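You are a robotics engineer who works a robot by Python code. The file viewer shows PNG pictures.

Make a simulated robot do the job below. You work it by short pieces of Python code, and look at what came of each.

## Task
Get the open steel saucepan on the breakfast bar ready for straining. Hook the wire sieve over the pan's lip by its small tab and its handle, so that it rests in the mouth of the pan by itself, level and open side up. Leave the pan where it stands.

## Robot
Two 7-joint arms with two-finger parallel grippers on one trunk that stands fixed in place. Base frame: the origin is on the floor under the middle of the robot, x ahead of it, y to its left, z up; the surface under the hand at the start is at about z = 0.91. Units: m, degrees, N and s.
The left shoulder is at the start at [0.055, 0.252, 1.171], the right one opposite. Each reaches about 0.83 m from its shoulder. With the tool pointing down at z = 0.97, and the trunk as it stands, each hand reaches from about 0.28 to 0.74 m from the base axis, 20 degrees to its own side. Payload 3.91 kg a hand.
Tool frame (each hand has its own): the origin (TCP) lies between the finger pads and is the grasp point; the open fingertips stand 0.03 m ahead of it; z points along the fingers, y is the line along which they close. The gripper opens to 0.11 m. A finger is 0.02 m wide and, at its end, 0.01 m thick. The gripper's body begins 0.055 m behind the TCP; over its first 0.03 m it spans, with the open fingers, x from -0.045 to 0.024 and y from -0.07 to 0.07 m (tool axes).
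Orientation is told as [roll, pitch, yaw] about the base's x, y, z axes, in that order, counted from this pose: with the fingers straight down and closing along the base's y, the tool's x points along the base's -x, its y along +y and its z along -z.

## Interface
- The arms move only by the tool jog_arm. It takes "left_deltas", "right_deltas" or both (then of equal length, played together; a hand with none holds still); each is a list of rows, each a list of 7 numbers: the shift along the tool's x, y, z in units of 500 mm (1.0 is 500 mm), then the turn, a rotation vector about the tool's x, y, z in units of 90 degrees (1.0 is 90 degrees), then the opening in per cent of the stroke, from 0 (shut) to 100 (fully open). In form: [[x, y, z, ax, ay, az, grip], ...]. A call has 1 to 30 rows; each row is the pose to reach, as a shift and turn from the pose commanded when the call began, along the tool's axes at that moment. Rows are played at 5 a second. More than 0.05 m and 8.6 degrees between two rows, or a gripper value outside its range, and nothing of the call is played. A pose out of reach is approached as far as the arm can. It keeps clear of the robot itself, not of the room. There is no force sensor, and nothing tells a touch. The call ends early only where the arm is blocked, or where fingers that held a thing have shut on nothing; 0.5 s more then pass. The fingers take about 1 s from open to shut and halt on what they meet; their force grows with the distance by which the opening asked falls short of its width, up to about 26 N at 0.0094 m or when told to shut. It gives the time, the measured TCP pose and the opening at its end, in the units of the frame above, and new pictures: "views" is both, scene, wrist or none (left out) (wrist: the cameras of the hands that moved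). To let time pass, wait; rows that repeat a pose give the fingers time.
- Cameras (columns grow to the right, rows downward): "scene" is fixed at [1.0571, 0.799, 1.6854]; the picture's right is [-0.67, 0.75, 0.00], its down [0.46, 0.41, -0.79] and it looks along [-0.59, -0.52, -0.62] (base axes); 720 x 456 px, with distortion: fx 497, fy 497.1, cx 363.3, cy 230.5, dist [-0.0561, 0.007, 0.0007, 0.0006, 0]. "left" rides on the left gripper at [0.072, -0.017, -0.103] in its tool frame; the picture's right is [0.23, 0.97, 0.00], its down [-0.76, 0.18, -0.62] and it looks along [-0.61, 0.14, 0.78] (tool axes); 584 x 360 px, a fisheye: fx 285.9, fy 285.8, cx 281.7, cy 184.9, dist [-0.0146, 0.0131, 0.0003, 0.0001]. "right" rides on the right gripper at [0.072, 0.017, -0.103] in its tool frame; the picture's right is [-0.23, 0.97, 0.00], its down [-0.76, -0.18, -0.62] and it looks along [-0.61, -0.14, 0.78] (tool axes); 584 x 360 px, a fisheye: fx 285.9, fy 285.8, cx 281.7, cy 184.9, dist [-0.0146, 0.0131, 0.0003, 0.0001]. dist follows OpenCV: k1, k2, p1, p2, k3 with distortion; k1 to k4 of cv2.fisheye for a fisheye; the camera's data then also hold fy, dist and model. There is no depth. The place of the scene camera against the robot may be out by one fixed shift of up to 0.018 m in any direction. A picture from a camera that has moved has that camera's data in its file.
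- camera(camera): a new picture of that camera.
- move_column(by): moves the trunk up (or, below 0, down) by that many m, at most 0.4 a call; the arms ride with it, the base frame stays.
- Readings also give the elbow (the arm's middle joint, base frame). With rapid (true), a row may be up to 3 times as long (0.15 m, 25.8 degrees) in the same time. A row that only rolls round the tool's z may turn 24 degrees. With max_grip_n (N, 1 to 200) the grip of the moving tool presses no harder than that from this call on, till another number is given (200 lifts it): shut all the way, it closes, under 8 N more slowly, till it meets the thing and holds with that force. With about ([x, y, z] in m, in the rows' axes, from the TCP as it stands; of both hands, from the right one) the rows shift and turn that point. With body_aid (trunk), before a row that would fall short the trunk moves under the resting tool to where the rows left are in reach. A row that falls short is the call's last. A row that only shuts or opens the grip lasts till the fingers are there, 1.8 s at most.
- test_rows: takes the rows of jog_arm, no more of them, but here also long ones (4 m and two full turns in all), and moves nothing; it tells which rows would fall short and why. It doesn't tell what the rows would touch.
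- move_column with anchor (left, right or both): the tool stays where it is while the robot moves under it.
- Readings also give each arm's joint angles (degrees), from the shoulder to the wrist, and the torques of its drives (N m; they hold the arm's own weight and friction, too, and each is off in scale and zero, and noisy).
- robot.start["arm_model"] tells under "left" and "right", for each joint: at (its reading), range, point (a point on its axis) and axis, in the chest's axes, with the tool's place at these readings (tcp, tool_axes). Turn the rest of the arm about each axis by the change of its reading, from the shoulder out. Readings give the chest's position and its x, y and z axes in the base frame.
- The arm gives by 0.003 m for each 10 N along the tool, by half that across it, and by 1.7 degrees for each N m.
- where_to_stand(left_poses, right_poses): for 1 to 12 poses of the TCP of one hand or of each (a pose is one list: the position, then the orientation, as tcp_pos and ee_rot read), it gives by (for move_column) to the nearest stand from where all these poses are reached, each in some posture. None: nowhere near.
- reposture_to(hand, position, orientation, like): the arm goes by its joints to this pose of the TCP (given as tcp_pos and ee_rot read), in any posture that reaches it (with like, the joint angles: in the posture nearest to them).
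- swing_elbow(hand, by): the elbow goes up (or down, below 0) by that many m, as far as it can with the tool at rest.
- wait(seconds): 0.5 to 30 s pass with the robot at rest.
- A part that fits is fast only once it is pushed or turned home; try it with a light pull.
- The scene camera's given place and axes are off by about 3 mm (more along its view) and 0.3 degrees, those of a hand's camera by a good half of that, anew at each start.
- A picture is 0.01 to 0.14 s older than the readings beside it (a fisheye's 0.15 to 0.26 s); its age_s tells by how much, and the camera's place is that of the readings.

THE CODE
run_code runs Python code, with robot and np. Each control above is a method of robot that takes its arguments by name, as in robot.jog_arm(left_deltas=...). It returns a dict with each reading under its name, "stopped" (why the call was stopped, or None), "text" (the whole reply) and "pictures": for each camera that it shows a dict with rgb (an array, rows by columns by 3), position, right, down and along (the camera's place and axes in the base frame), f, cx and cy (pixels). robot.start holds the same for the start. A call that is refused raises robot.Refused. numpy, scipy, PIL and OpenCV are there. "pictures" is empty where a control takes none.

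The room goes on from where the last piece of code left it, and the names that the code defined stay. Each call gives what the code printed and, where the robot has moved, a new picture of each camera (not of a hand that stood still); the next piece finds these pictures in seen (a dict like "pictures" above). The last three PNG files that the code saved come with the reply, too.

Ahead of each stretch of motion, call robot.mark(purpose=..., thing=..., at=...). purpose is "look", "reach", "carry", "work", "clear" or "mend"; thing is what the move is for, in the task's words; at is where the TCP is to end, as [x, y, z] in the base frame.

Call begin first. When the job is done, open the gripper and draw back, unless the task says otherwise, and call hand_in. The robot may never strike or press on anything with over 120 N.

Request:
begin()

```text
The code runs in /workdir/runs/start0.
clock: 0.0
left_tcp_pos: [0.272, 0.3357, 1.2202]
left_ee_rot: [0.0, 0.0, 0.1]
left_gripper_width: 0.11
left_joint angles: [29.3, 114.8, 33.6, 128.2, -45.1, 101.8, -130.6]
left_joint torques: [5.11, 10.87, 4.67, -4.0, 0.02, 0.01, 0.01]
left_elbow: [0.0633, 0.5456, 1.3281]
right_tcp_pos: [0.4166, -0.3451, 1.2639]
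right_ee_rot: [0.0, 0.0, -0.1]
right_gripper_width: 0.1101
right_joint angles: [1.2, 129.4, 47.2, 97.2, 129.0, -101.3, 34.8]
right_joint torques: [11.19, 7.92, 6.16, -4.12, 0.0, 0.01, 0.06]
right_elbow: [0.1577, -0.4966, 1.3757]
trunk travel left (down, up): [-0.432, 0.083]
chest position: [0.0363, 0.0002, 1.1797]
chest axes: [[0.9189, 0.0, -0.3944], [0.0, 1.0, 0.0], [0.3944, 0.0, 0.9189]]
at 0 s; pictures: scene, right, left
```

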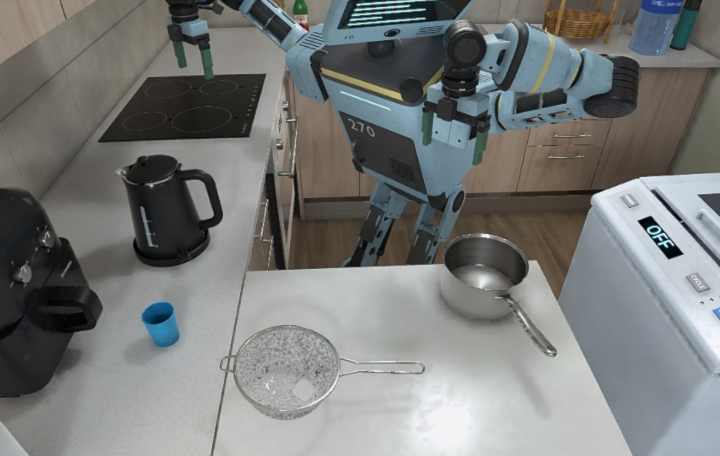

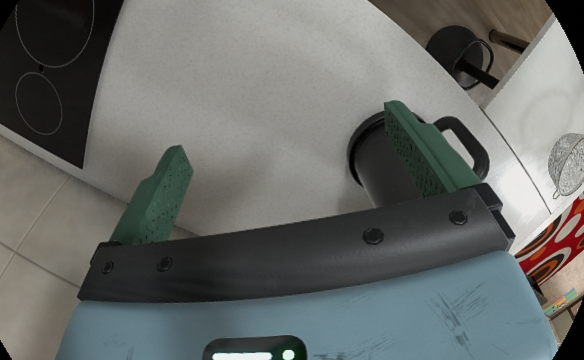

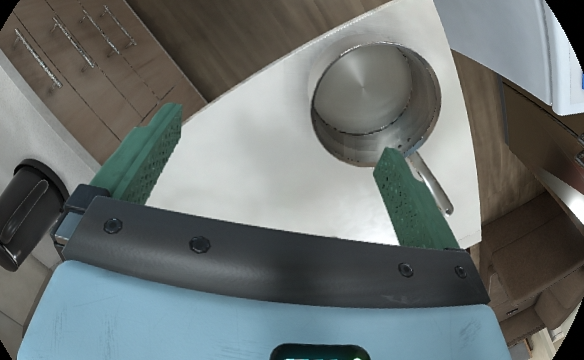

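```python
import cv2, json
from PIL import Image
S=robot.start
print(S.keys())
for k,p in S['pictures'].items():
    print(k,{a:(b if a!='rgb' else b.shape) for a,b in p.items()})
print(S['arm_model'])
def crop(p,box,s,name):
    im=Image.fromarray(p['rgb'] if isinstance(p,dict) else p).crop(box)
    im=im.resize((im.width*s,im.height*s),Image.BICUBIC); im.save(name)
sc=S['pictures']['scene']
crop(sc,(205,305,445,435),6,'a.png')
crop(sc,(420,220,580,370),7,'b.png')
crop(S['pictures']['left'],(290,20,490,230),5,'c.png')
```

```text
dict_keys(['stopped', 'text', 'clock', 'left_tcp_pos', 'left_ee_rot', 'left_gripper_width', 'left_joint angles', 'left_joint torques', 'left_elbow', 'right_tcp_pos', 'right_ee_rot', 'right_gripper_width', 'right_joint angles', 'right_joint torques', 'right_elbow', 'trunk travel left (down, up)', 'chest position', 'chest axes', 'pictures', 'arm_model'])
scene {'position': array([1.0571, 0.799 , 1.6854]), 'right': array([-0.6652,  0.7467,  0.    ]), 'down': array([ 0.4599,  0.4097, -0.7878]), 'along': array([-0.5882, -0.524 , -0.616 ]), 'f': 497.0, 'cx': 363.3, 'cy': 230.5, 'fy': 497.1, 'dist': array([-0.0561,  0.007 ,  0.0007,  0.0006,  0.    ]), 'model': 'radial', 'age_s': 0.069, 'rgb': (456, 720, 3)}
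right {'position': array([ 0.3456, -0.3271,  1.3676]), 'right': array([2.285e-01, 9.736e-01, 2.000e-04]), 'down': array([ 0.76  , -0.1785,  0.6249]), 'along': array([ 0.6085, -0.1426, -0.7807]), 'f': 285.9, 'cx': 281.7, 'cy': 184.9, 'fy': 285.8, 'dist': array([-0.0146,  0.0131,  0.0003,  0.0001]), 'model': 'fisheye', 'age_s': 0.185, 'rgb': (360, 584, 3)}
left {'position': array([0.197 , 0.3195, 1.3246]), 'right': array([-0.2281,  0.9736,  0.0014]), 'down': array([0.7616, 0.1776, 0.6233]), 'along': array([ 0.6066,  0.1433, -0.7819]), 'f': 285.9, 'cx': 281.7, 'cy': 184.9, 'fy': 285.8, 'dist': array([-0.0146,  0.0131,  0.0003,  0.0001]), 'model': 'fisheye', 'age_s': 0.235, 'rgb': (360, 584, 3)}
{'left': {'at': [29.3, 114.81, 33.57, 128.19, -45.11, 101.75, -130.57], 'range': [[-66.0, 170.0], [-23.0, 147.0], [-147.0, 147.0], [2.0, 144.0], [-164.0, 164.0], [-115.0, 115.0], [-172.0, 172.0]], 'point': [[0.02, 0.182, 0.0], [0.02, 0.252, 0.0], [-0.0005, 0.3426, 0.0365], [-0.0339, 0.5471, 0.1471], [0.0198, 0.4911, 0.2145], [0.1253, 0.3358, 0.3061], [0.147, 0.3358, 0.2556]], 'axis': [[0.0, -1.0, 0.0], [0.872, 0.0, 0.4894], [0.2053, -0.9077, -0.3659], [0.8524, 0.3496, -0.3889], [-0.5049, 0.7436, -0.4383], [0.6979, 0.6505, 0.2996], [-0.3944, 0.0, 0.9189]], 'slides': [False, False, False, False, False, False, False], 'tcp': [0.2002, 0.3358, 0.1315], 'tool_axes': [[-0.9189, -0.0001, -0.3944], [-0.0001, 1.0, 0.0], [0.3944, 0.0, -0.9189]]}, 'right': {'at': [1.21, 129.4, 47.23, 97.19, 129.04, -101.27, 34.79], 'range': [[-66.0, 170.0], [-23.0, 147.0], [-147.0, 147.0], [2.0, 144.0], [-164.0, 164.0], [-115.0, 115.0], [-172.0, 172.0]], 'point': [[0.02, -0.182, 0.0], [0.02, -0.252, 0.0], [0.0187, -0.3291, 0.0634], [0.0355, -0.4952, 0.2286], [0.1028, -0.4615, 0.2986], [0.2414, -0.3447, 0.4026],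 [0.2631, -0.3447, 0.352]], 'axis': [[0.0, -1.0, 0.0], [-0.9998, 0.0, -0.0212], [-0.0135, -0.7727, 0.6346], [-0.7451, 0.431, 0.509], [0.6633, 0.559, 0.4976], [0.5237, -0.8217, 0.225], [0.3947, 0.0, -0.9188]], 'slides': [False, False, False, False, False, False, False], 'tcp': [0.3164, -0.3447, 0.228], 'tool_axes': [[-0.9188, 0.0007, -0.3947], [0.0006, 1.0, 0.0003], [0.3947, 0.0, -0.9188]]}}
at 0 s; pictures: a.png, b.png, c.png
```

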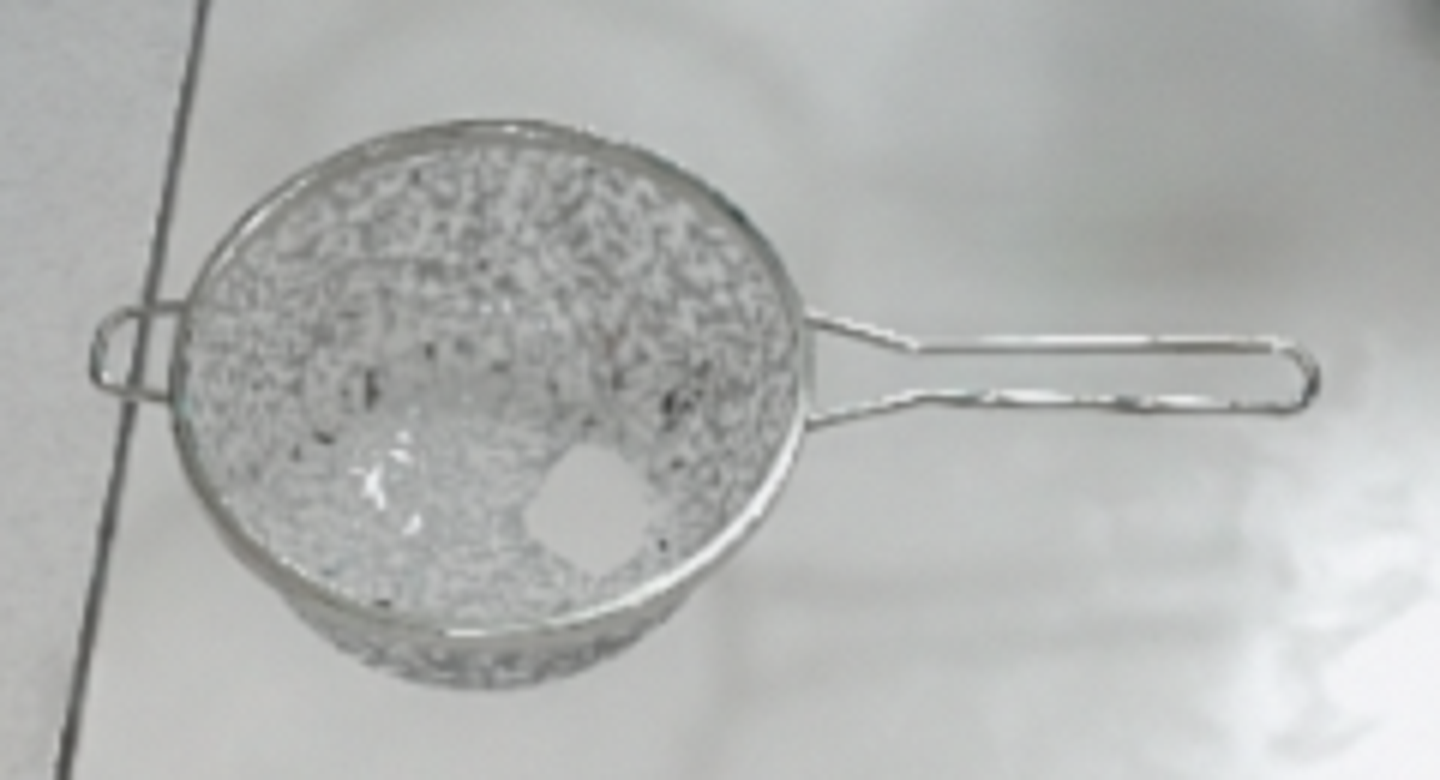

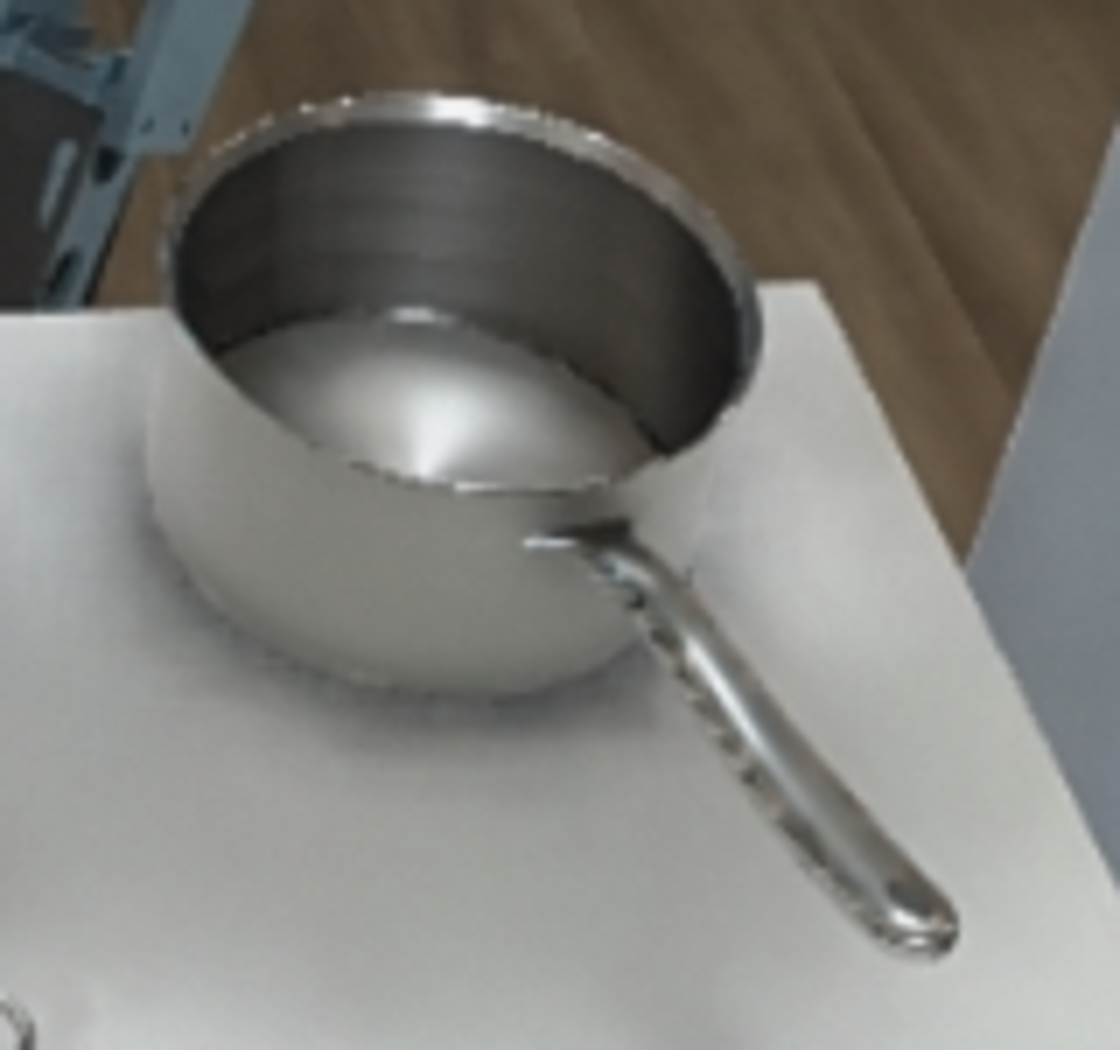

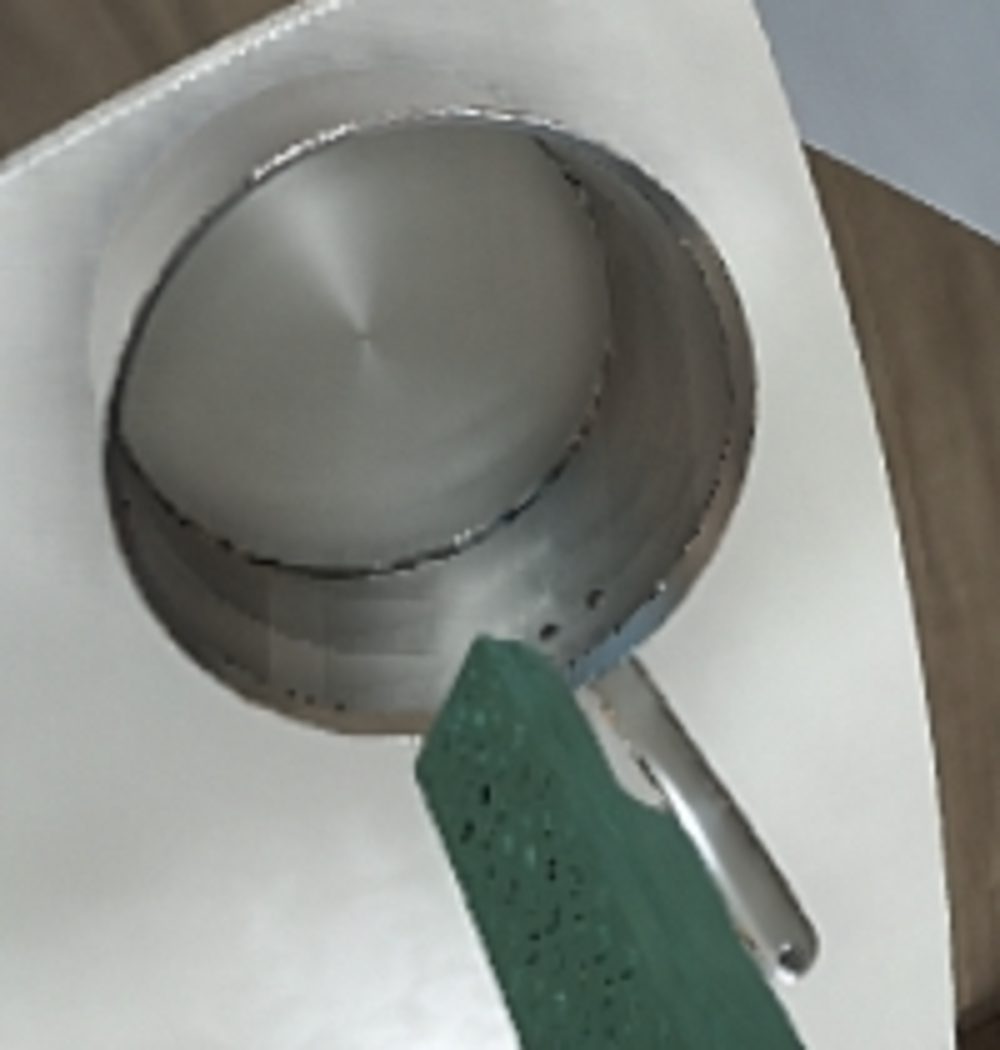

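```python
from scipy.optimize import least_squares
from scipy.spatial.transform import Rotation as Rot
def K(p): return np.array([[p['f'],0,p['cx']],[0,p['fy'],p['cy']],[0,0,1.]])
def Rc(p): return np.array([p['right'],p['down'],p['along']],float).T
def ray(p,uv):
    uv=np.array(uv,float).reshape(-1,1,2)
    if p['model']=='fisheye':
        x=(uv[:,0,0]-p['cx'])/p['f'];y=(uv[:,0,1]-p['cy'])/p['fy']
        td=np.hypot(x,y);t=td.copy();k=p['dist']
        for _ in range(20): t=td/(1+k[0]*t**2+k[1]*t**4+k[2]*t**6+k[3]*t**8)
        d=np.c_[np.sin(t)*x/td,np.sin(t)*y/td,np.cos(t)]
    else:
        n=cv2.undistortPoints(uv,K(p),np.array(p['dist'],float)).reshape(-1,2)
        d=np.c_[n,np.ones(len(n))]
    d=d@Rc(p).T
    return d/np.linalg.norm(d,axis=1)[:,None]
def proj(p,X):
    X=np.array(X,float).reshape(-1,3)
    c=np.linalg.solve(Rc(p),(X-p['position']).T).T
    if p['model']=='fisheye':
        r=np.hypot(c[:,0],c[:,1]);t=np.arctan2(r,c[:,2]);k=p['dist']
        td=t*(1+k[0]*t**2+k[1]*t**4+k[2]*t**6+k[3]*t**8)
        return np.c_[p['cx']+p['f']*td*c[:,0]/r,p['cy']+p['fy']*td*c[:,1]/r]
    return cv2.projectPoints(c.reshape(-1,1,3).copy(),np.zeros(3),np.zeros(3),K(p),np.array(p['dist'],float))[0].reshape(-1,2)
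def onz(p,uv,z):
    d=ray(p,uv);o=np.array(p['position']);return o+d*((z-o[2])/d[:,2])[:,None]
def tri(*a):
    A=np.zeros((3,3));b=np.zeros(3)
    for p,uv in a:
        d=ray(p,uv)[0];M=np.eye(3)-np.outer(d,d);A+=M;b+=M@p['position']
    X=np.linalg.solve(A,b)
    return X,[np.round(proj(p,X)[0]-uv,1) for p,uv in a]
def un(pts,box,s): return (np.array(pts,float)+.5)/s-.5+np.array(box[:2])
np.set_printoptions(precision=4,suppress=True)
L0=S['pictures']['left'];R0=S['pictures']['right']
panS=un([(165,260),(185,190),(240,132),(320,102),(420,90),(520,104),(620,146),(700,205),(750,270),(763,330),(745,395),(700,440),(600,489),(500,492),(400,477),(300,440),(215,370),(175,312)],(420,220),7)
panL=un([(103,440),(120,355),(165,270),(240,185),(340,128),(470,108),(570,128),(660,185),(730,280),(757,400),(742,500),(700,585),(640,650),(400,737),(330,735),(240,700),(165,632),(120,550)],(290,20),5)
def circ_res(p,uv,c,r,n=np.array([0,0,1.])):
    d=ray(p,uv);o=np.array(p['position'])
    t=((c-o)@n)/(d@n);X=o+d*t[:,None]
    return np.linalg.norm(X-c,axis=1)-r
f=least_squares(lambda v:np.r_[circ_res(sc,panS,v[:3],v[3]),circ_res(L0,panL,v[:3],v[3])],[.35,.45,1,.08])
print(f.x,np.abs(f.fun).max())
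for z in (.96,.98,1.0,1.02):
    for p,uv in((sc,panS),(L0,panL)):
        f=least_squares(lambda v:circ_res(p,uv,np.r_[v[:2],z],v[2]),[.35,.45,.08]);print(z,f.x,f.fun.std())
print('handle end',tri((sc,un((925,925),(420,220),7)),(L0,un((795,955),(290,20),5))))
print('pan bottom ctr',onz(L0,un((365,340),(290,20),5),.913))
sieS=un([(175,380),(200,290),(270,200),(370,140),(490,120),(600,137),(700,185),(775,265),(810,370),(790,470),(720,555),(620,615),(480,640),(360,615),(260,555),(195,470)],(205,305),6)
for z in (.96,.98,1.0):
    def fn(v):
        n=np.r_[v[3:5],1];n/=np.linalg.norm(n);return circ_res(sc,sieS,np.r_[v[:2],z],v[2],n)
    f=least_squares(fn,[.7,.25,.08,0,0]);print(z,f.x,f.fun.std())
    print(onz(sc,un([(95,355),(810,315),(810,425),(915,348),(915,398),(1280,345),(1280,408),(1315,378)],(205,305),6),z))
crop(R0,(504,100,584,230),8,'a.png')
print(onz(sc,[(537,260),(246,271),(213,455),(632,455)],.91))
```

```text
[0.3038 0.4722 0.9987 0.0897] 0.0032349361770279
0.96 [0.2624 0.4525 0.0944] 0.0012735337939154402
0.96 [0.3156 0.4918 0.1008] 0.0006104976563238649
0.98 [0.2843 0.462  0.0918] 0.001238421199652545
0.98 [0.3091 0.4823 0.0952] 0.0005770090300855843
1.0 [0.3063 0.4716 0.0892] 0.0012033086053899848
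1.0 [0.3025 0.4729 0.0897] 0.0005435204038473071
1.02 [0.3282 0.4812 0.0866] 0.0011681960111268332
1.02 [0.296  0.4634 0.0842] 0.0005100317776090203
handle end (array([0.4385, 0.684 , 1.0002]), [array([ 0.9, -0.2]), array([-0.8,  0. ])])
pan bottom ctr [[0.3026 0.4721 0.913 ]]
0.96 [ 0.7409  0.3377  0.0921 -0.0992  0.1009] 0.0005123464620653735
[[0.82   0.2478 0.96  ]
 [0.6676 0.395  0.96  ]
 [0.6959 0.4221 0.96  ]
 [0.6556 0.4265 0.96  ]
 [0.6687 0.4384 0.96  ]
 [0.5831 0.5065 0.96  ]
 [0.601  0.52   0.96  ]
 [0.5857 0.5213 0.96  ]]
0.98 [ 0.7496  0.3504  0.0895 -0.0992  0.1009] 0.0004982205601611677
[[0.8265 0.263  0.98  ]
 [0.6783 0.4062 0.98  ]
 [0.7058 0.4325 0.98  ]
 [0.6667 0.4368 0.98  ]
 [0.6794 0.4484 0.98  ]
 [0.5961 0.5146 0.98  ]
 [0.6135 0.5277 0.98  ]
 [0.5987 0.529  0.98  ]]
1.0 [ 0.7583  0.3632  0.087  -0.0992  0.1009] 0.0004840946582569936
[[0.8331 0.2782 1.    ]
 [0.6891 0.4173 1.    ]
 [0.7158 0.4429 1.    ]
 [0.6777 0.447  1.    ]
 [0.6902 0.4583 1.    ]
 [0.6092 0.5227 1.    ]
 [0.6261 0.5353 1.    ]
 [0.6117 0.5366 1.    ]]
[[0.1276 0.5219 0.91  ]
 [0.6092 0.0384 0.91  ]
 [0.9202 0.3503 0.91  ]
 [0.4689 0.8623 0.91  ]]
at 0 s; pictures: a.png
```

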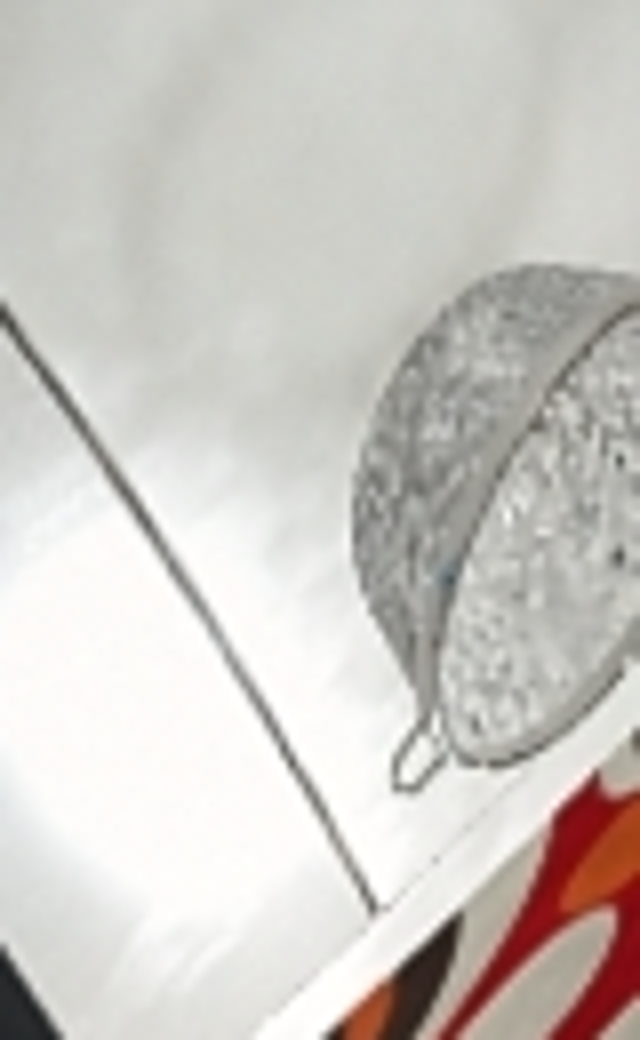

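```python
bR=(504,100)
print('tab',tri((sc,un((95,355),(205,305),6)),(R0,un((403,787),bR,8))))
sieR=un([(630,315),(570,378),(510,455),(465,545),(440,650),(445,720),(490,765),(550,750),(600,700)],bR,8)
def nn(v): 
    n=np.r_[v,1];return n/np.linalg.norm(n)
def pixres(p,uv,c,r,n):
    a=np.cross(n,[1,0,0]);a/=np.linalg.norm(a);b=np.cross(n,a)
    th=np.linspace(0,2*np.pi,721)
    P=proj(p,c+r*(np.outer(np.cos(th),a)+np.outer(np.sin(th),b)))
    out=[]
    for q in uv:
        i=np.argmin(np.linalg.norm(P[:-1]-q,axis=1));t=P[i+1]-P[i];t/=np.linalg.norm(t);e=q-P[i]
        out.append(t[0]*e[1]-t[1]*e[0])
    return np.array(out)
f=least_squares(lambda v:np.r_[pixres(sc,sieS,v[:3],v[3],nn(v[4:6])),pixres(R0,sieR,v[:3],v[3],nn(v[4:6]))],[.75,.35,.98,.089,-.1,.1],diff_step=1e-4)
print(f.x,f.fun)
c=f.x[:3];n=nn(f.x[4:6])
def onplane(p,uv,c,n):
    d=ray(p,uv);o=np.array(p['position']);return o+d*(((c-o)@n)/(d@n))[:,None]
H=onplane(sc,un([(95,355),(810,315),(810,425),(915,348),(915,398),(1280,345),(1280,408),(1315,378)],(205,305),6),c,n)
print(H,np.linalg.norm(H-c,axis=1))
print('contact',onz(sc,un((590,510),(205,305),6),.91))
```

```text
tab (array([0.8335, 0.279 , 1.0011]), [array([-0.,  0.]), array([ 0., -0.])])
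[ 0.7541  0.3567  0.9902  0.0888 -0.0992  0.078 ] [-0.0283 -0.4833 -0.0627  0.7127  0.5167 -0.0326 -0.3142 -0.5403  0.023
  0.3248 -0.1269  0.2236  0.4917 -0.0785 -0.4288 -0.2942 -0.7488 -0.5943
  0.6221  1.0673  0.5735 -0.1635 -0.1017  0.7471  0.0805]
[[0.8344 0.2812 1.004 ]
 [0.6777 0.4055 0.9788]
 [0.7055 0.4322 0.9794]
 [0.664  0.4343 0.9752]
 [0.6771 0.4462 0.9755]
 [0.5841 0.5071 0.9615]
 [0.6024 0.5208 0.9623]
 [0.5861 0.5216 0.9606]] [0.1111 0.0914 0.0904 0.1198 0.1189 0.2288 0.2252 0.2372]
contact [[0.7372 0.3679 0.91  ]]
at 0 s; pictures: none, as the robot has not moved
```

```python
from scipy.spatial.transform import Slerp
RD=np.diag([-1.,1,-1])
def e2R(e): return Rot.from_euler('xyz',e,degrees=True).as_matrix()@RD
def R2e(R): return Rot.from_matrix(R@RD).as_euler('xyz',degrees=True)
def toolR(heading,lean): return e2R([0,-lean,heading-180])
def rows(p0,R0_,poses):
    out=[]
    for p,R,g in poses:
        out.append([float(x) for x in np.r_[R0_.T@(p-p0)/.5,Rot.from_matrix(R0_.T@R).as_rotvec(degrees=True)/90,g]])
    return out
def bez(P,t):
    P=[np.array(x,float) for x in P]
    while len(P)>1: P=[(1-t)*a+t*b for a,b in zip(P[:-1],P[1:])]
    return P[0]
def ease(t): return t*t*(3-2*t)
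def path(P,Ra,Rb,ga,gb,N):
    sl=Slerp([0,1],Rot.from_matrix([Ra,Rb]))
    return [(bez(P,ease(t)),sl(ease(t)).as_matrix(),ga+(gb-ga)*ease(t)) for t in np.arange(1,N+1)/N]
cp=np.array(S['left_tcp_pos']);cR=e2R(S['left_ee_rot'])
hd=(H[7]-c)/np.linalg.norm(H[7]-c)
G=(H[3]+H[4])/2+hd*.018
print(G)
for lean in (10,22,30):
    RG=toolR(135,lean);print(lean,RG[:,2])
    pre=G-RG[:,2]*.10
    RP=toolR(135,lean-7);Pp=np.array([.303,.472,1.003])+.137*np.array([-.707,.707,0])
    r=robot.test_rows(left_deltas=rows(cp,cR,[(pre,RG,60),(G,RG,60),(G+[-.02,0,.13],RP,60),(Pp+[0,0,.11],RP,60),(Pp,RP,60)]))
    print(r['text'])
print('appliance',tri((sc,(592,198)),(L0,(546,5))), onz(sc,[(592,198),(718,375)],1.0),onz(sc,[(592,198),(718,375)],.95))
print(onz(L0,[(546,5),(553,110)],1.0),onz(L0,[(546,5),(553,110)],.95))
```

```text
[0.6578 0.4527 0.9731]
10 [ 0.1228 -0.1228 -0.9848]
left hand would fall short: row 1, 2, 3, 4, 5 (row 1: joint 1, 7 at its end (1 is at the shoulder); short by 0.185 m and 20.0 degrees; another posture of the arm reaches the last pose; with body_aid the robot looks for a place from which the rows are in reach)
22 [ 0.2649 -0.2649 -0.9272]
left hand would fall short: row 1, 2, 3, 4, 5 (row 1: joint 7 at its end (1 is at the shoulder); short by 0.193 m and 23.0 degrees; another posture of the arm reaches the last pose; with body_aid the robot looks for a place from which the rows are in reach)
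30 [ 0.3536 -0.3536 -0.866 ]
left hand would fall short: row 1, 2, 3, 4, 5 (row 1: joint 7 at its end (1 is at the shoulder); short by 0.202 m and 26.0 degrees; another posture of the arm reaches the last pose; with body_aid the robot looks for a place from which the rows are in reach)
appliance (array([0.0861, 0.5811, 1.0869]), [array([-3.3,  2.5]), array([ 7.1, -0.7])]) [[-0.0715  0.5514  1.    ]
 [ 0.3008  0.9186  1.    ]] [[-0.1538  0.5334  0.95  ]
 [ 0.2456  0.9273  0.95  ]]
[[0.0553 0.6628 1.    ]
 [0.187  0.7886 1.    ]] [[0.0335 0.7157 0.95  ]
 [0.1855 0.8608 0.95  ]]
at 0 s; pictures: scene
```

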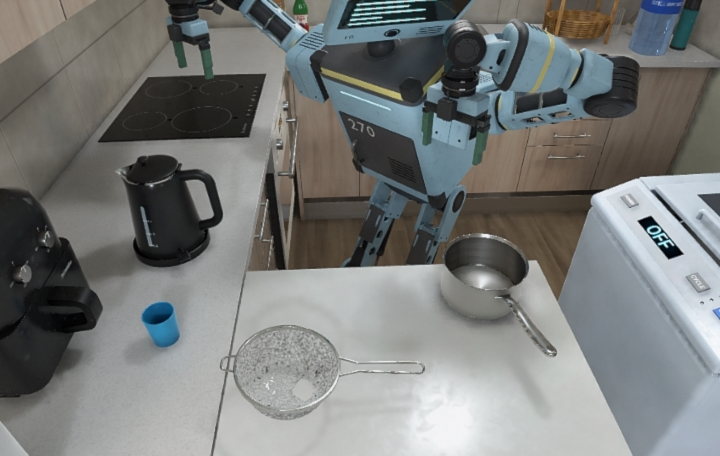

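```python
AM=S['arm_model']['left']
def fk(q,rd=S,pts=False):
    C=np.array(rd['chest axes']).T;c0=np.array(rd['chest position'])
    R=np.eye(3);t=np.zeros(3);P=[]
    for i in range(7):
        a=np.array(AM['axis'][i]);a=a/np.linalg.norm(a);p=np.array(AM['point'][i])
        P.append(c0+C@(R@p+t))
        Ri=Rot.from_rotvec(a*np.radians(q[i]-AM['at'][i])).as_matrix()
        t=t+R@(p-Ri@p);R=R@Ri
    X=c0+C@(R@np.array(AM['tcp'])+t);RR=C@R@np.array(AM['tool_axes']).T
    return (X,RR,np.array(P)) if pts else (X,RR)
print(fk(AM['at'],pts=True))
rng=np.array(AM['range'])
def ik(p,R,q0,rd=S):
    mid=rng.mean(1);hw=(rng[:,1]-rng[:,0])/2
    def fn(q):
        X,RR=fk(q,rd);return np.r_[(X-p)*100,Rot.from_matrix(RR@R.T).as_rotvec()*30,.1*((q-mid)/hw)**3]
    f=least_squares(fn,np.clip(q0,rng[:,0]+1,rng[:,1]-1),bounds=(rng[:,0],rng[:,1]))
    return np.round(f.x),np.round(np.linalg.norm(f.fun[:6]),2)
for name,RG,RP in (('-45',toolR(135,22),toolR(135,15)),('135/7',toolR(315,-7),toolR(315,0)),('135/20',toolR(315,-20),toolR(315,-13)),('135/-10',toolR(315,10),toolR(315,17))):
    for q0 in (AM['at'],[30,114,33,100,135,-100,50]):
        q,e=ik(G,RG,q0);q2,e2=ik(Pp,RP,q);q3,e3=ik(Pp+[0,0,.1],RP,q)
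        print(name,q,e,q2,e2,q3,e3)
for lean in (10,-7,-20):
    RG=toolR(315,lean);RP=toolR(315,lean+7)
    pre=G-RG[:,2]*.10
    ps=path([cp,pre],cR,RG,100,60,8)+[(G,RG,60),(G+[-.02,0,.13],RP,60),(Pp+[0,0,.11],RP,60),(Pp,RP,60)]
    print(lean,robot.test_rows(left_deltas=rows(cp,cR,ps))['text'])
```

```text
(array([0.2721, 0.336 , 1.2216]), array([[-0.9999, -0.0001, -0.    ],
       [-0.0001,  1.    ,  0.    ],
       [-0.    ,  0.    , -0.9999]]), array([[0.0547, 0.1822, 1.1718],
       [0.0547, 0.2522, 1.1718],
       [0.0502, 0.3428, 1.2134],
       [0.0632, 0.5473, 1.3282],
       [0.1391, 0.4913, 1.369 ],
       [0.2722, 0.336 , 1.4116],
       [0.2722, 0.336 , 1.3566]]))
-45 [ -35.  131.   31.   92.  -90.   31. -172.] 13.31 [ -66.   68.   92.  144.  -96.   88. -172.] 18.51 [ 154.  110.  -87.  138.  -67.  115. -172.] 16.48
-45 [-56. 135.  60.  49. 128. -63. -52.] 0.0 [ -41.   51.   83.  120.   95. -100.  -51.] 0.0 [ -46.   59.  102.  117.  106. -111.  -44.] 0.0
135/7 [-56. 145.  52.  37. -54.  74. -50.] 0.0 [-46.  57.  83. 125. -93. 106. -43.] 0.0 [ 80. 130. -54. 120. -67.  88. -48.] 0.0
135/7 [-58. 144.  60.  37. 119. -76. 131.] 0.0 [ -45.   57.   83.  125.   86. -106.  136.] 0.0 [ -57.   63.  107.  120.  100. -115.  140.] 0.0
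135/20 [-52. 138.  46.  48. -42.  62. -54.] 0.0 [-43.  52.  84. 121. -86. 100. -50.] 0.0 [ 91. 131. -61. 117. -61.  86. -54.] 0.0
135/20 [-56. 136.  58.  48. 129. -64. 129.] 0.0 [ -42.   52.   83.  121.   94. -101.  130.] 0.0 [ -48.   59.  103.  117.  105. -111.  136.] 0.0
135/-10 [-66. 147.  84.  35. -92.  93. -43.] 1.97 [ -49.   64.   81.  128. -102.  114.  -36.] 0.0 [-66.  64. 108. 126. -90. 115. -38.] 3.07
135/-10 [-66. 147.  84.  35.  88. -93. 137.] 1.97 [ -47.   64.   80.  128.   78. -115.  144.] 0.0 [ -66.   64.  108.  126.   90. -115.  142.] 3.07
10 left hand would fall short: row 7, 8, 9, 10 (row 7: joint 2 at its end (1 is at the shoulder); short by 0.025 m and 8.0 degrees; another posture of the arm reaches the last pose; with body_aid the robot looks for a place from which the rows are in reach)
-7 every row is in reach
-20 every row is in reach
at 0 s; pictures: scene
```

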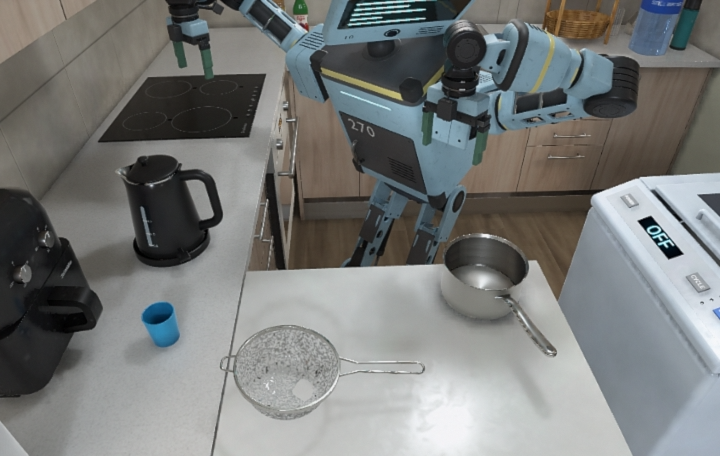

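```python
def play(ps,**kw):
    global cp,cR,last
    last=robot.jog_arm(left_deltas=rows(cp,cR,ps),**kw)
    print(last['stopped']);print(last['text'])
    cp,cR=ps[-1][0].copy(),ps[-1][1].copy()
    print('aim',cp,R2e(cR))
    return last
RG=toolR(315,-19)
pre=G-RG[:,2]*.085
ps=path([cp,pre-RG[:,2]*.13,pre],cR,RG,100,60,25)
t=robot.test_rows(left_deltas=rows(cp,cR,ps))['text'];print(t)
if 'every row' in t:
    robot.mark(purpose='reach',thing='wire sieve handle',at=[float(x) for x in G])
    play(ps)
```

```text
every row is in reach
None
clock: 5.5
left_tcp_pos: [0.6389, 0.4701, 1.055]
left_ee_rot: [-0.2, 18.9, 134.8]
left_gripper_width: 0.0648
left_joint angles: [-36.4, 140.4, 27.6, 50.6, -28.3, 66.0, -58.1]
left_joint torques: [18.77, 6.66, 4.29, -4.56, 0.35, -0.08, -0.01]
left_elbow: [0.2961, 0.4543, 1.2824]
right_tcp_pos: [0.4166, -0.3453, 1.2638]
right_ee_rot: [0.0, 0.0, -0.1]
right_gripper_width: 0.1101
right_joint angles: [1.1, 129.4, 47.2, 97.2, 129.0, -101.2, 34.8]
right_joint torques: [11.43, 7.95, 6.16, -4.14, 0.01, 0.05, 0.06]
right_elbow: [0.158, -0.4976, 1.3777]
left joints allow a turn about the tool's z of: [120.0, -230.0]
trunk travel left (down, up): [-0.432, 0.083]
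chest position: [0.0362, 0.0001, 1.1802]
chest axes: [[0.9193, 0.0001, -0.3936], [0.0, 1.0, 0.0001], [0.3936, -0.0001, 0.9193]]
aim [0.6382 0.4723 1.0535] [  0.  19. 135.]
at 6 s; pictures: scene, left
```

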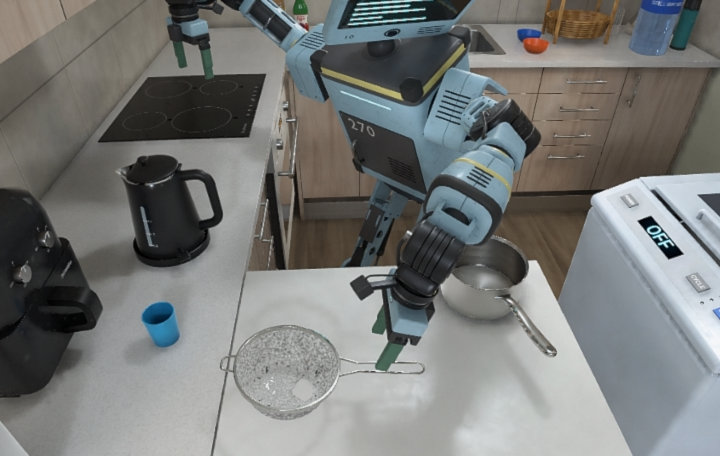

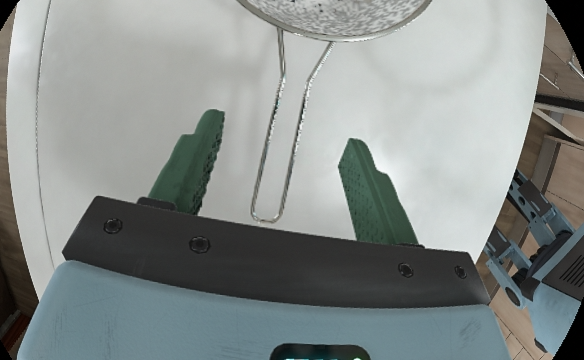

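```python
L1=seen['left'];sc1=seen['scene']
print({a:b for a,b in L1.items() if a!='rgb'})
print(proj(L1,H))
crop(L1,(210,0,440,235),5,'a.png')
crop(sc1,(330,300,440,390),9,'b.png')
```

```text
{'position': array([0.6746, 0.4572, 1.1764]), 'right': array([-0.538 , -0.8399,  0.0711]), 'down': array([-0.7778,  0.5273,  0.342 ]), 'along': array([-0.3246,  0.1287, -0.937 ]), 'f': 285.9, 'cx': 281.7, 'cy': 184.9, 'fy': 285.8, 'dist': array([-0.0146,  0.0131,  0.0003,  0.0001]), 'model': 'fisheye', 'age_s': 0.243}
[[ 346.6616 -176.8064]
 [ 322.1656   43.04  ]
 [ 267.2608   28.8706]
 [ 297.028    80.3588]
 [ 272.508    73.752 ]
 [ 271.4942  212.8756]
 [ 245.2637  205.0607]
 [ 255.8782  219.2448]]
at 6 s; pictures: a.png, b.png
```

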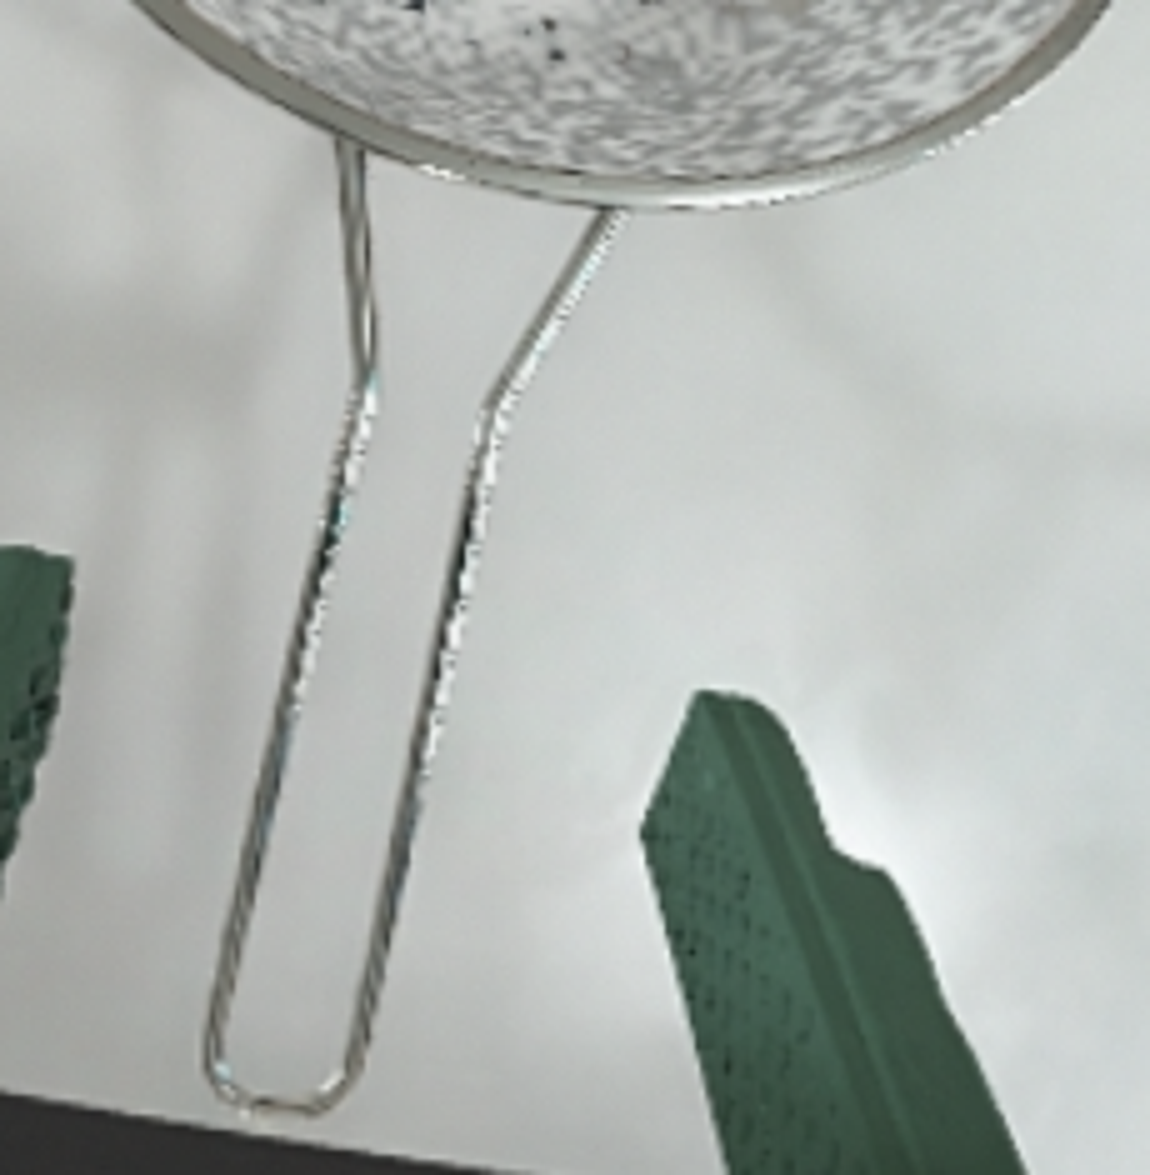

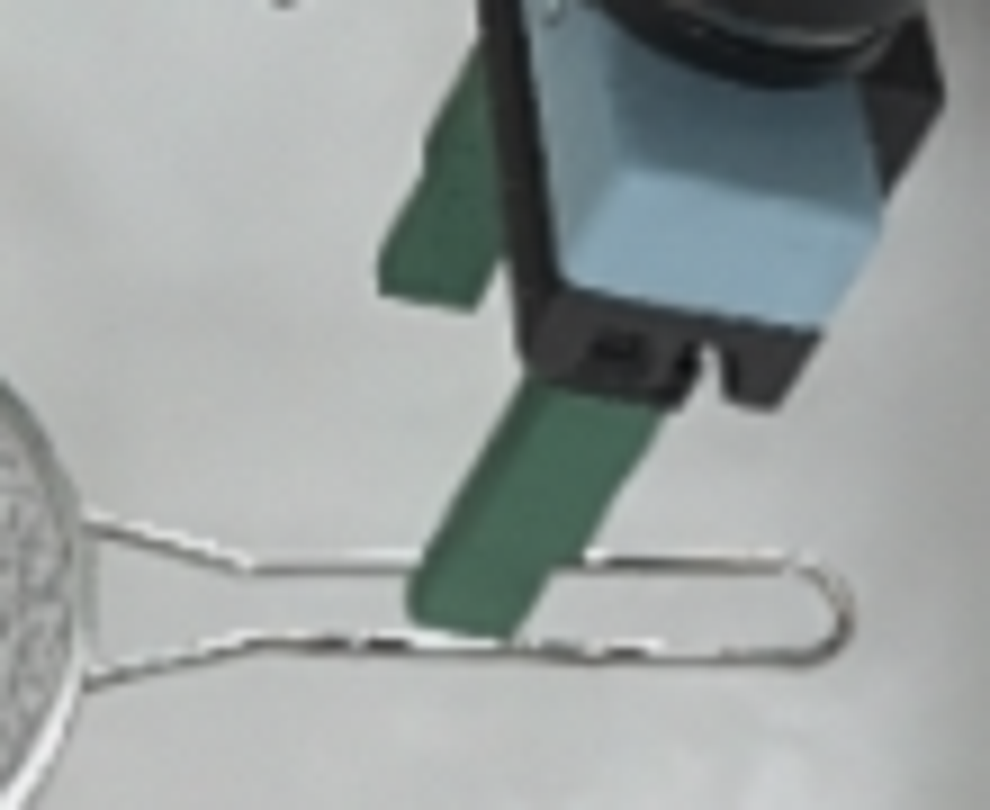

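```python
uS=un([(85,520),(85,685),(248,567),(250,641),(847,612)],(330,300),9)
uL=un([(615,208),(349,145),(492,412),(366,375),(278,1108)],(210,0),5)
Q=[]
for a,b in zip(uS,uL):
    X,e=tri((sc1,a),(L1,b));Q.append(X);print(X,e)
Q=np.array(Q)
mp=np.array(last['left_tcp_pos']);mR=e2R(last['left_ee_rot'])
w=last['left_gripper_width']/2
tips=np.array([[sx*.01,sy*w,.03] for sy in (1,-1) for sx in (1,-1)])
T=mp+tips@mR.T
print((proj(sc1,T)-(330,300)+.5)*9-.5)
print((proj(L1,T)-(210,0)+.5)*5-.5)
for a,b in (((378,294),(697,690)),((473,311),(640,830))):
    X,e=tri((sc1,un(a,(330,300),9)),(L1,un(b,(210,0),5)));print(mR.T@(X-mp),e)
sieL=un([(135,0),(230,75),(330,132),(450,178),(560,202),(680,211),(800,198),(930,155),(1030,95),(1110,5)],(210,0),5)
f=least_squares(lambda v:np.r_[pixres(sc,sieS,v[:3],v[3],nn(v[4:6])),pixres(R0,sieR,v[:3],v[3],nn(v[4:6])),pixres(L1,sieL,v[:3],v[3],nn(v[4:6]))],[.75,.35,.98,.089,-.1,.1],diff_step=1e-4)
print(f.x,f.fun)
d=Q[4]-(Q[0]+Q[1])/2;print(np.degrees(np.arctan2(d[1],d[0])),np.degrees(np.arcsin(d[2]/np.linalg.norm(d))))
```

```text
[0.6743 0.3976 0.9693] [array([-1.2, -0.5]), array([-1.7,  2.4])]
[0.702  0.4249 0.969 ] [array([-0.9, -0.3]), array([-1. ,  1.8])]
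[0.6575 0.4272 0.9627] [array([-0.5, -0. ]), array([-0.4,  1. ])]
[0.672  0.4406 0.9658] [array([-0.6, -0.1]), array([-0.5,  1.4])]
[0.5779 0.518  0.9511] [array([ 0.8, -0.7]), array([-0.5, -2. ])]
[[365.2868 275.8244]
 [463.9746 294.1172]
 [389.278  554.4502]
 [493.9527 572.128 ]]
[[673.4582 670.554 ]
 [614.4256 819.5099]
 [ 70.4888 543.4629]
 [ 47.7092 708.4017]]
[0.0019 0.0411 0.0437] [array([ 0., -0.]), array([ 0., -0.])]
[-0.0176  0.0404  0.0423] [array([ 0.3, -0.1]), array([-0. , -0.9])]
[ 0.7506  0.3515  0.9877  0.0891 -0.0741  0.1004] [-0.2182 -1.601  -2.1644 -1.9821 -2.3622 -2.6789 -2.2784 -1.3406  0.5668
  1.6624  1.4709  1.7529  1.8299  1.0932  0.5297  0.2251 -2.0096 -1.6735
 -0.4269 -0.0578 -0.674  -1.1904  1.4762  3.0179  2.5044 -1.7307 -1.7099
 -1.3091 -0.7458 -0.2764  0.4649  0.901   1.3778  2.3401  2.3625]
135.9313433874668 -6.708103500990561
at 6 s; pictures: none, as the robot has not moved
```

```python
r=robot.camera(camera='left');L1b=r['pictures']['left'];print(r['text'])
crop(L1b,(190,0,440,235),5,'a.png')
A=Image.fromarray(sc['rgb']).crop((405,95,505,175)).resize((1000,800),Image.BICUBIC)
B=Image.fromarray(sc['rgb']).crop((160,15,230,95)).resize((700,800),Image.BICUBIC)
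M=Image.new('RGB',(1700,800));M.paste(A,(0,0));M.paste(B,(1000,0));M.save('b.png')
tp=lambda w:np.array([[sx*.01,sy*w,.03] for sy in (1,-1) for sx in (1,-1)])
TL=np.array(S['left_tcp_pos'])+tp(.055)@e2R(S['left_ee_rot']).T
TR=np.array(S['right_tcp_pos'])+tp(.055)@e2R(S['right_ee_rot']).T
print((proj(sc,TL)-(405,95)+.5)*10-.5);print((proj(sc,TR)-(160,15)+.5)*10-.5+(1000,0))
print(proj(L0,TL),un([(480,633),(415,765)],(290,20),5))
```

```text
taken
[[711.7976 642.3605]
 [658.3593 680.1948]
 [260.5568 467.5866]
 [204.677  501.3636]]
[[1519.8502  604.9712]
 [1452.0831  627.5274]
 [1280.0933  506.9925]
 [1213.5506  527.7079]]
[[377.5059 146.6093]
 [364.4723 174.1348]
 [180.6837 106.3664]
 [179.0922 138.6699]] [[385.6 146.2]
 [372.6 172.6]]
at 6 s; pictures: a.png, b.png
```

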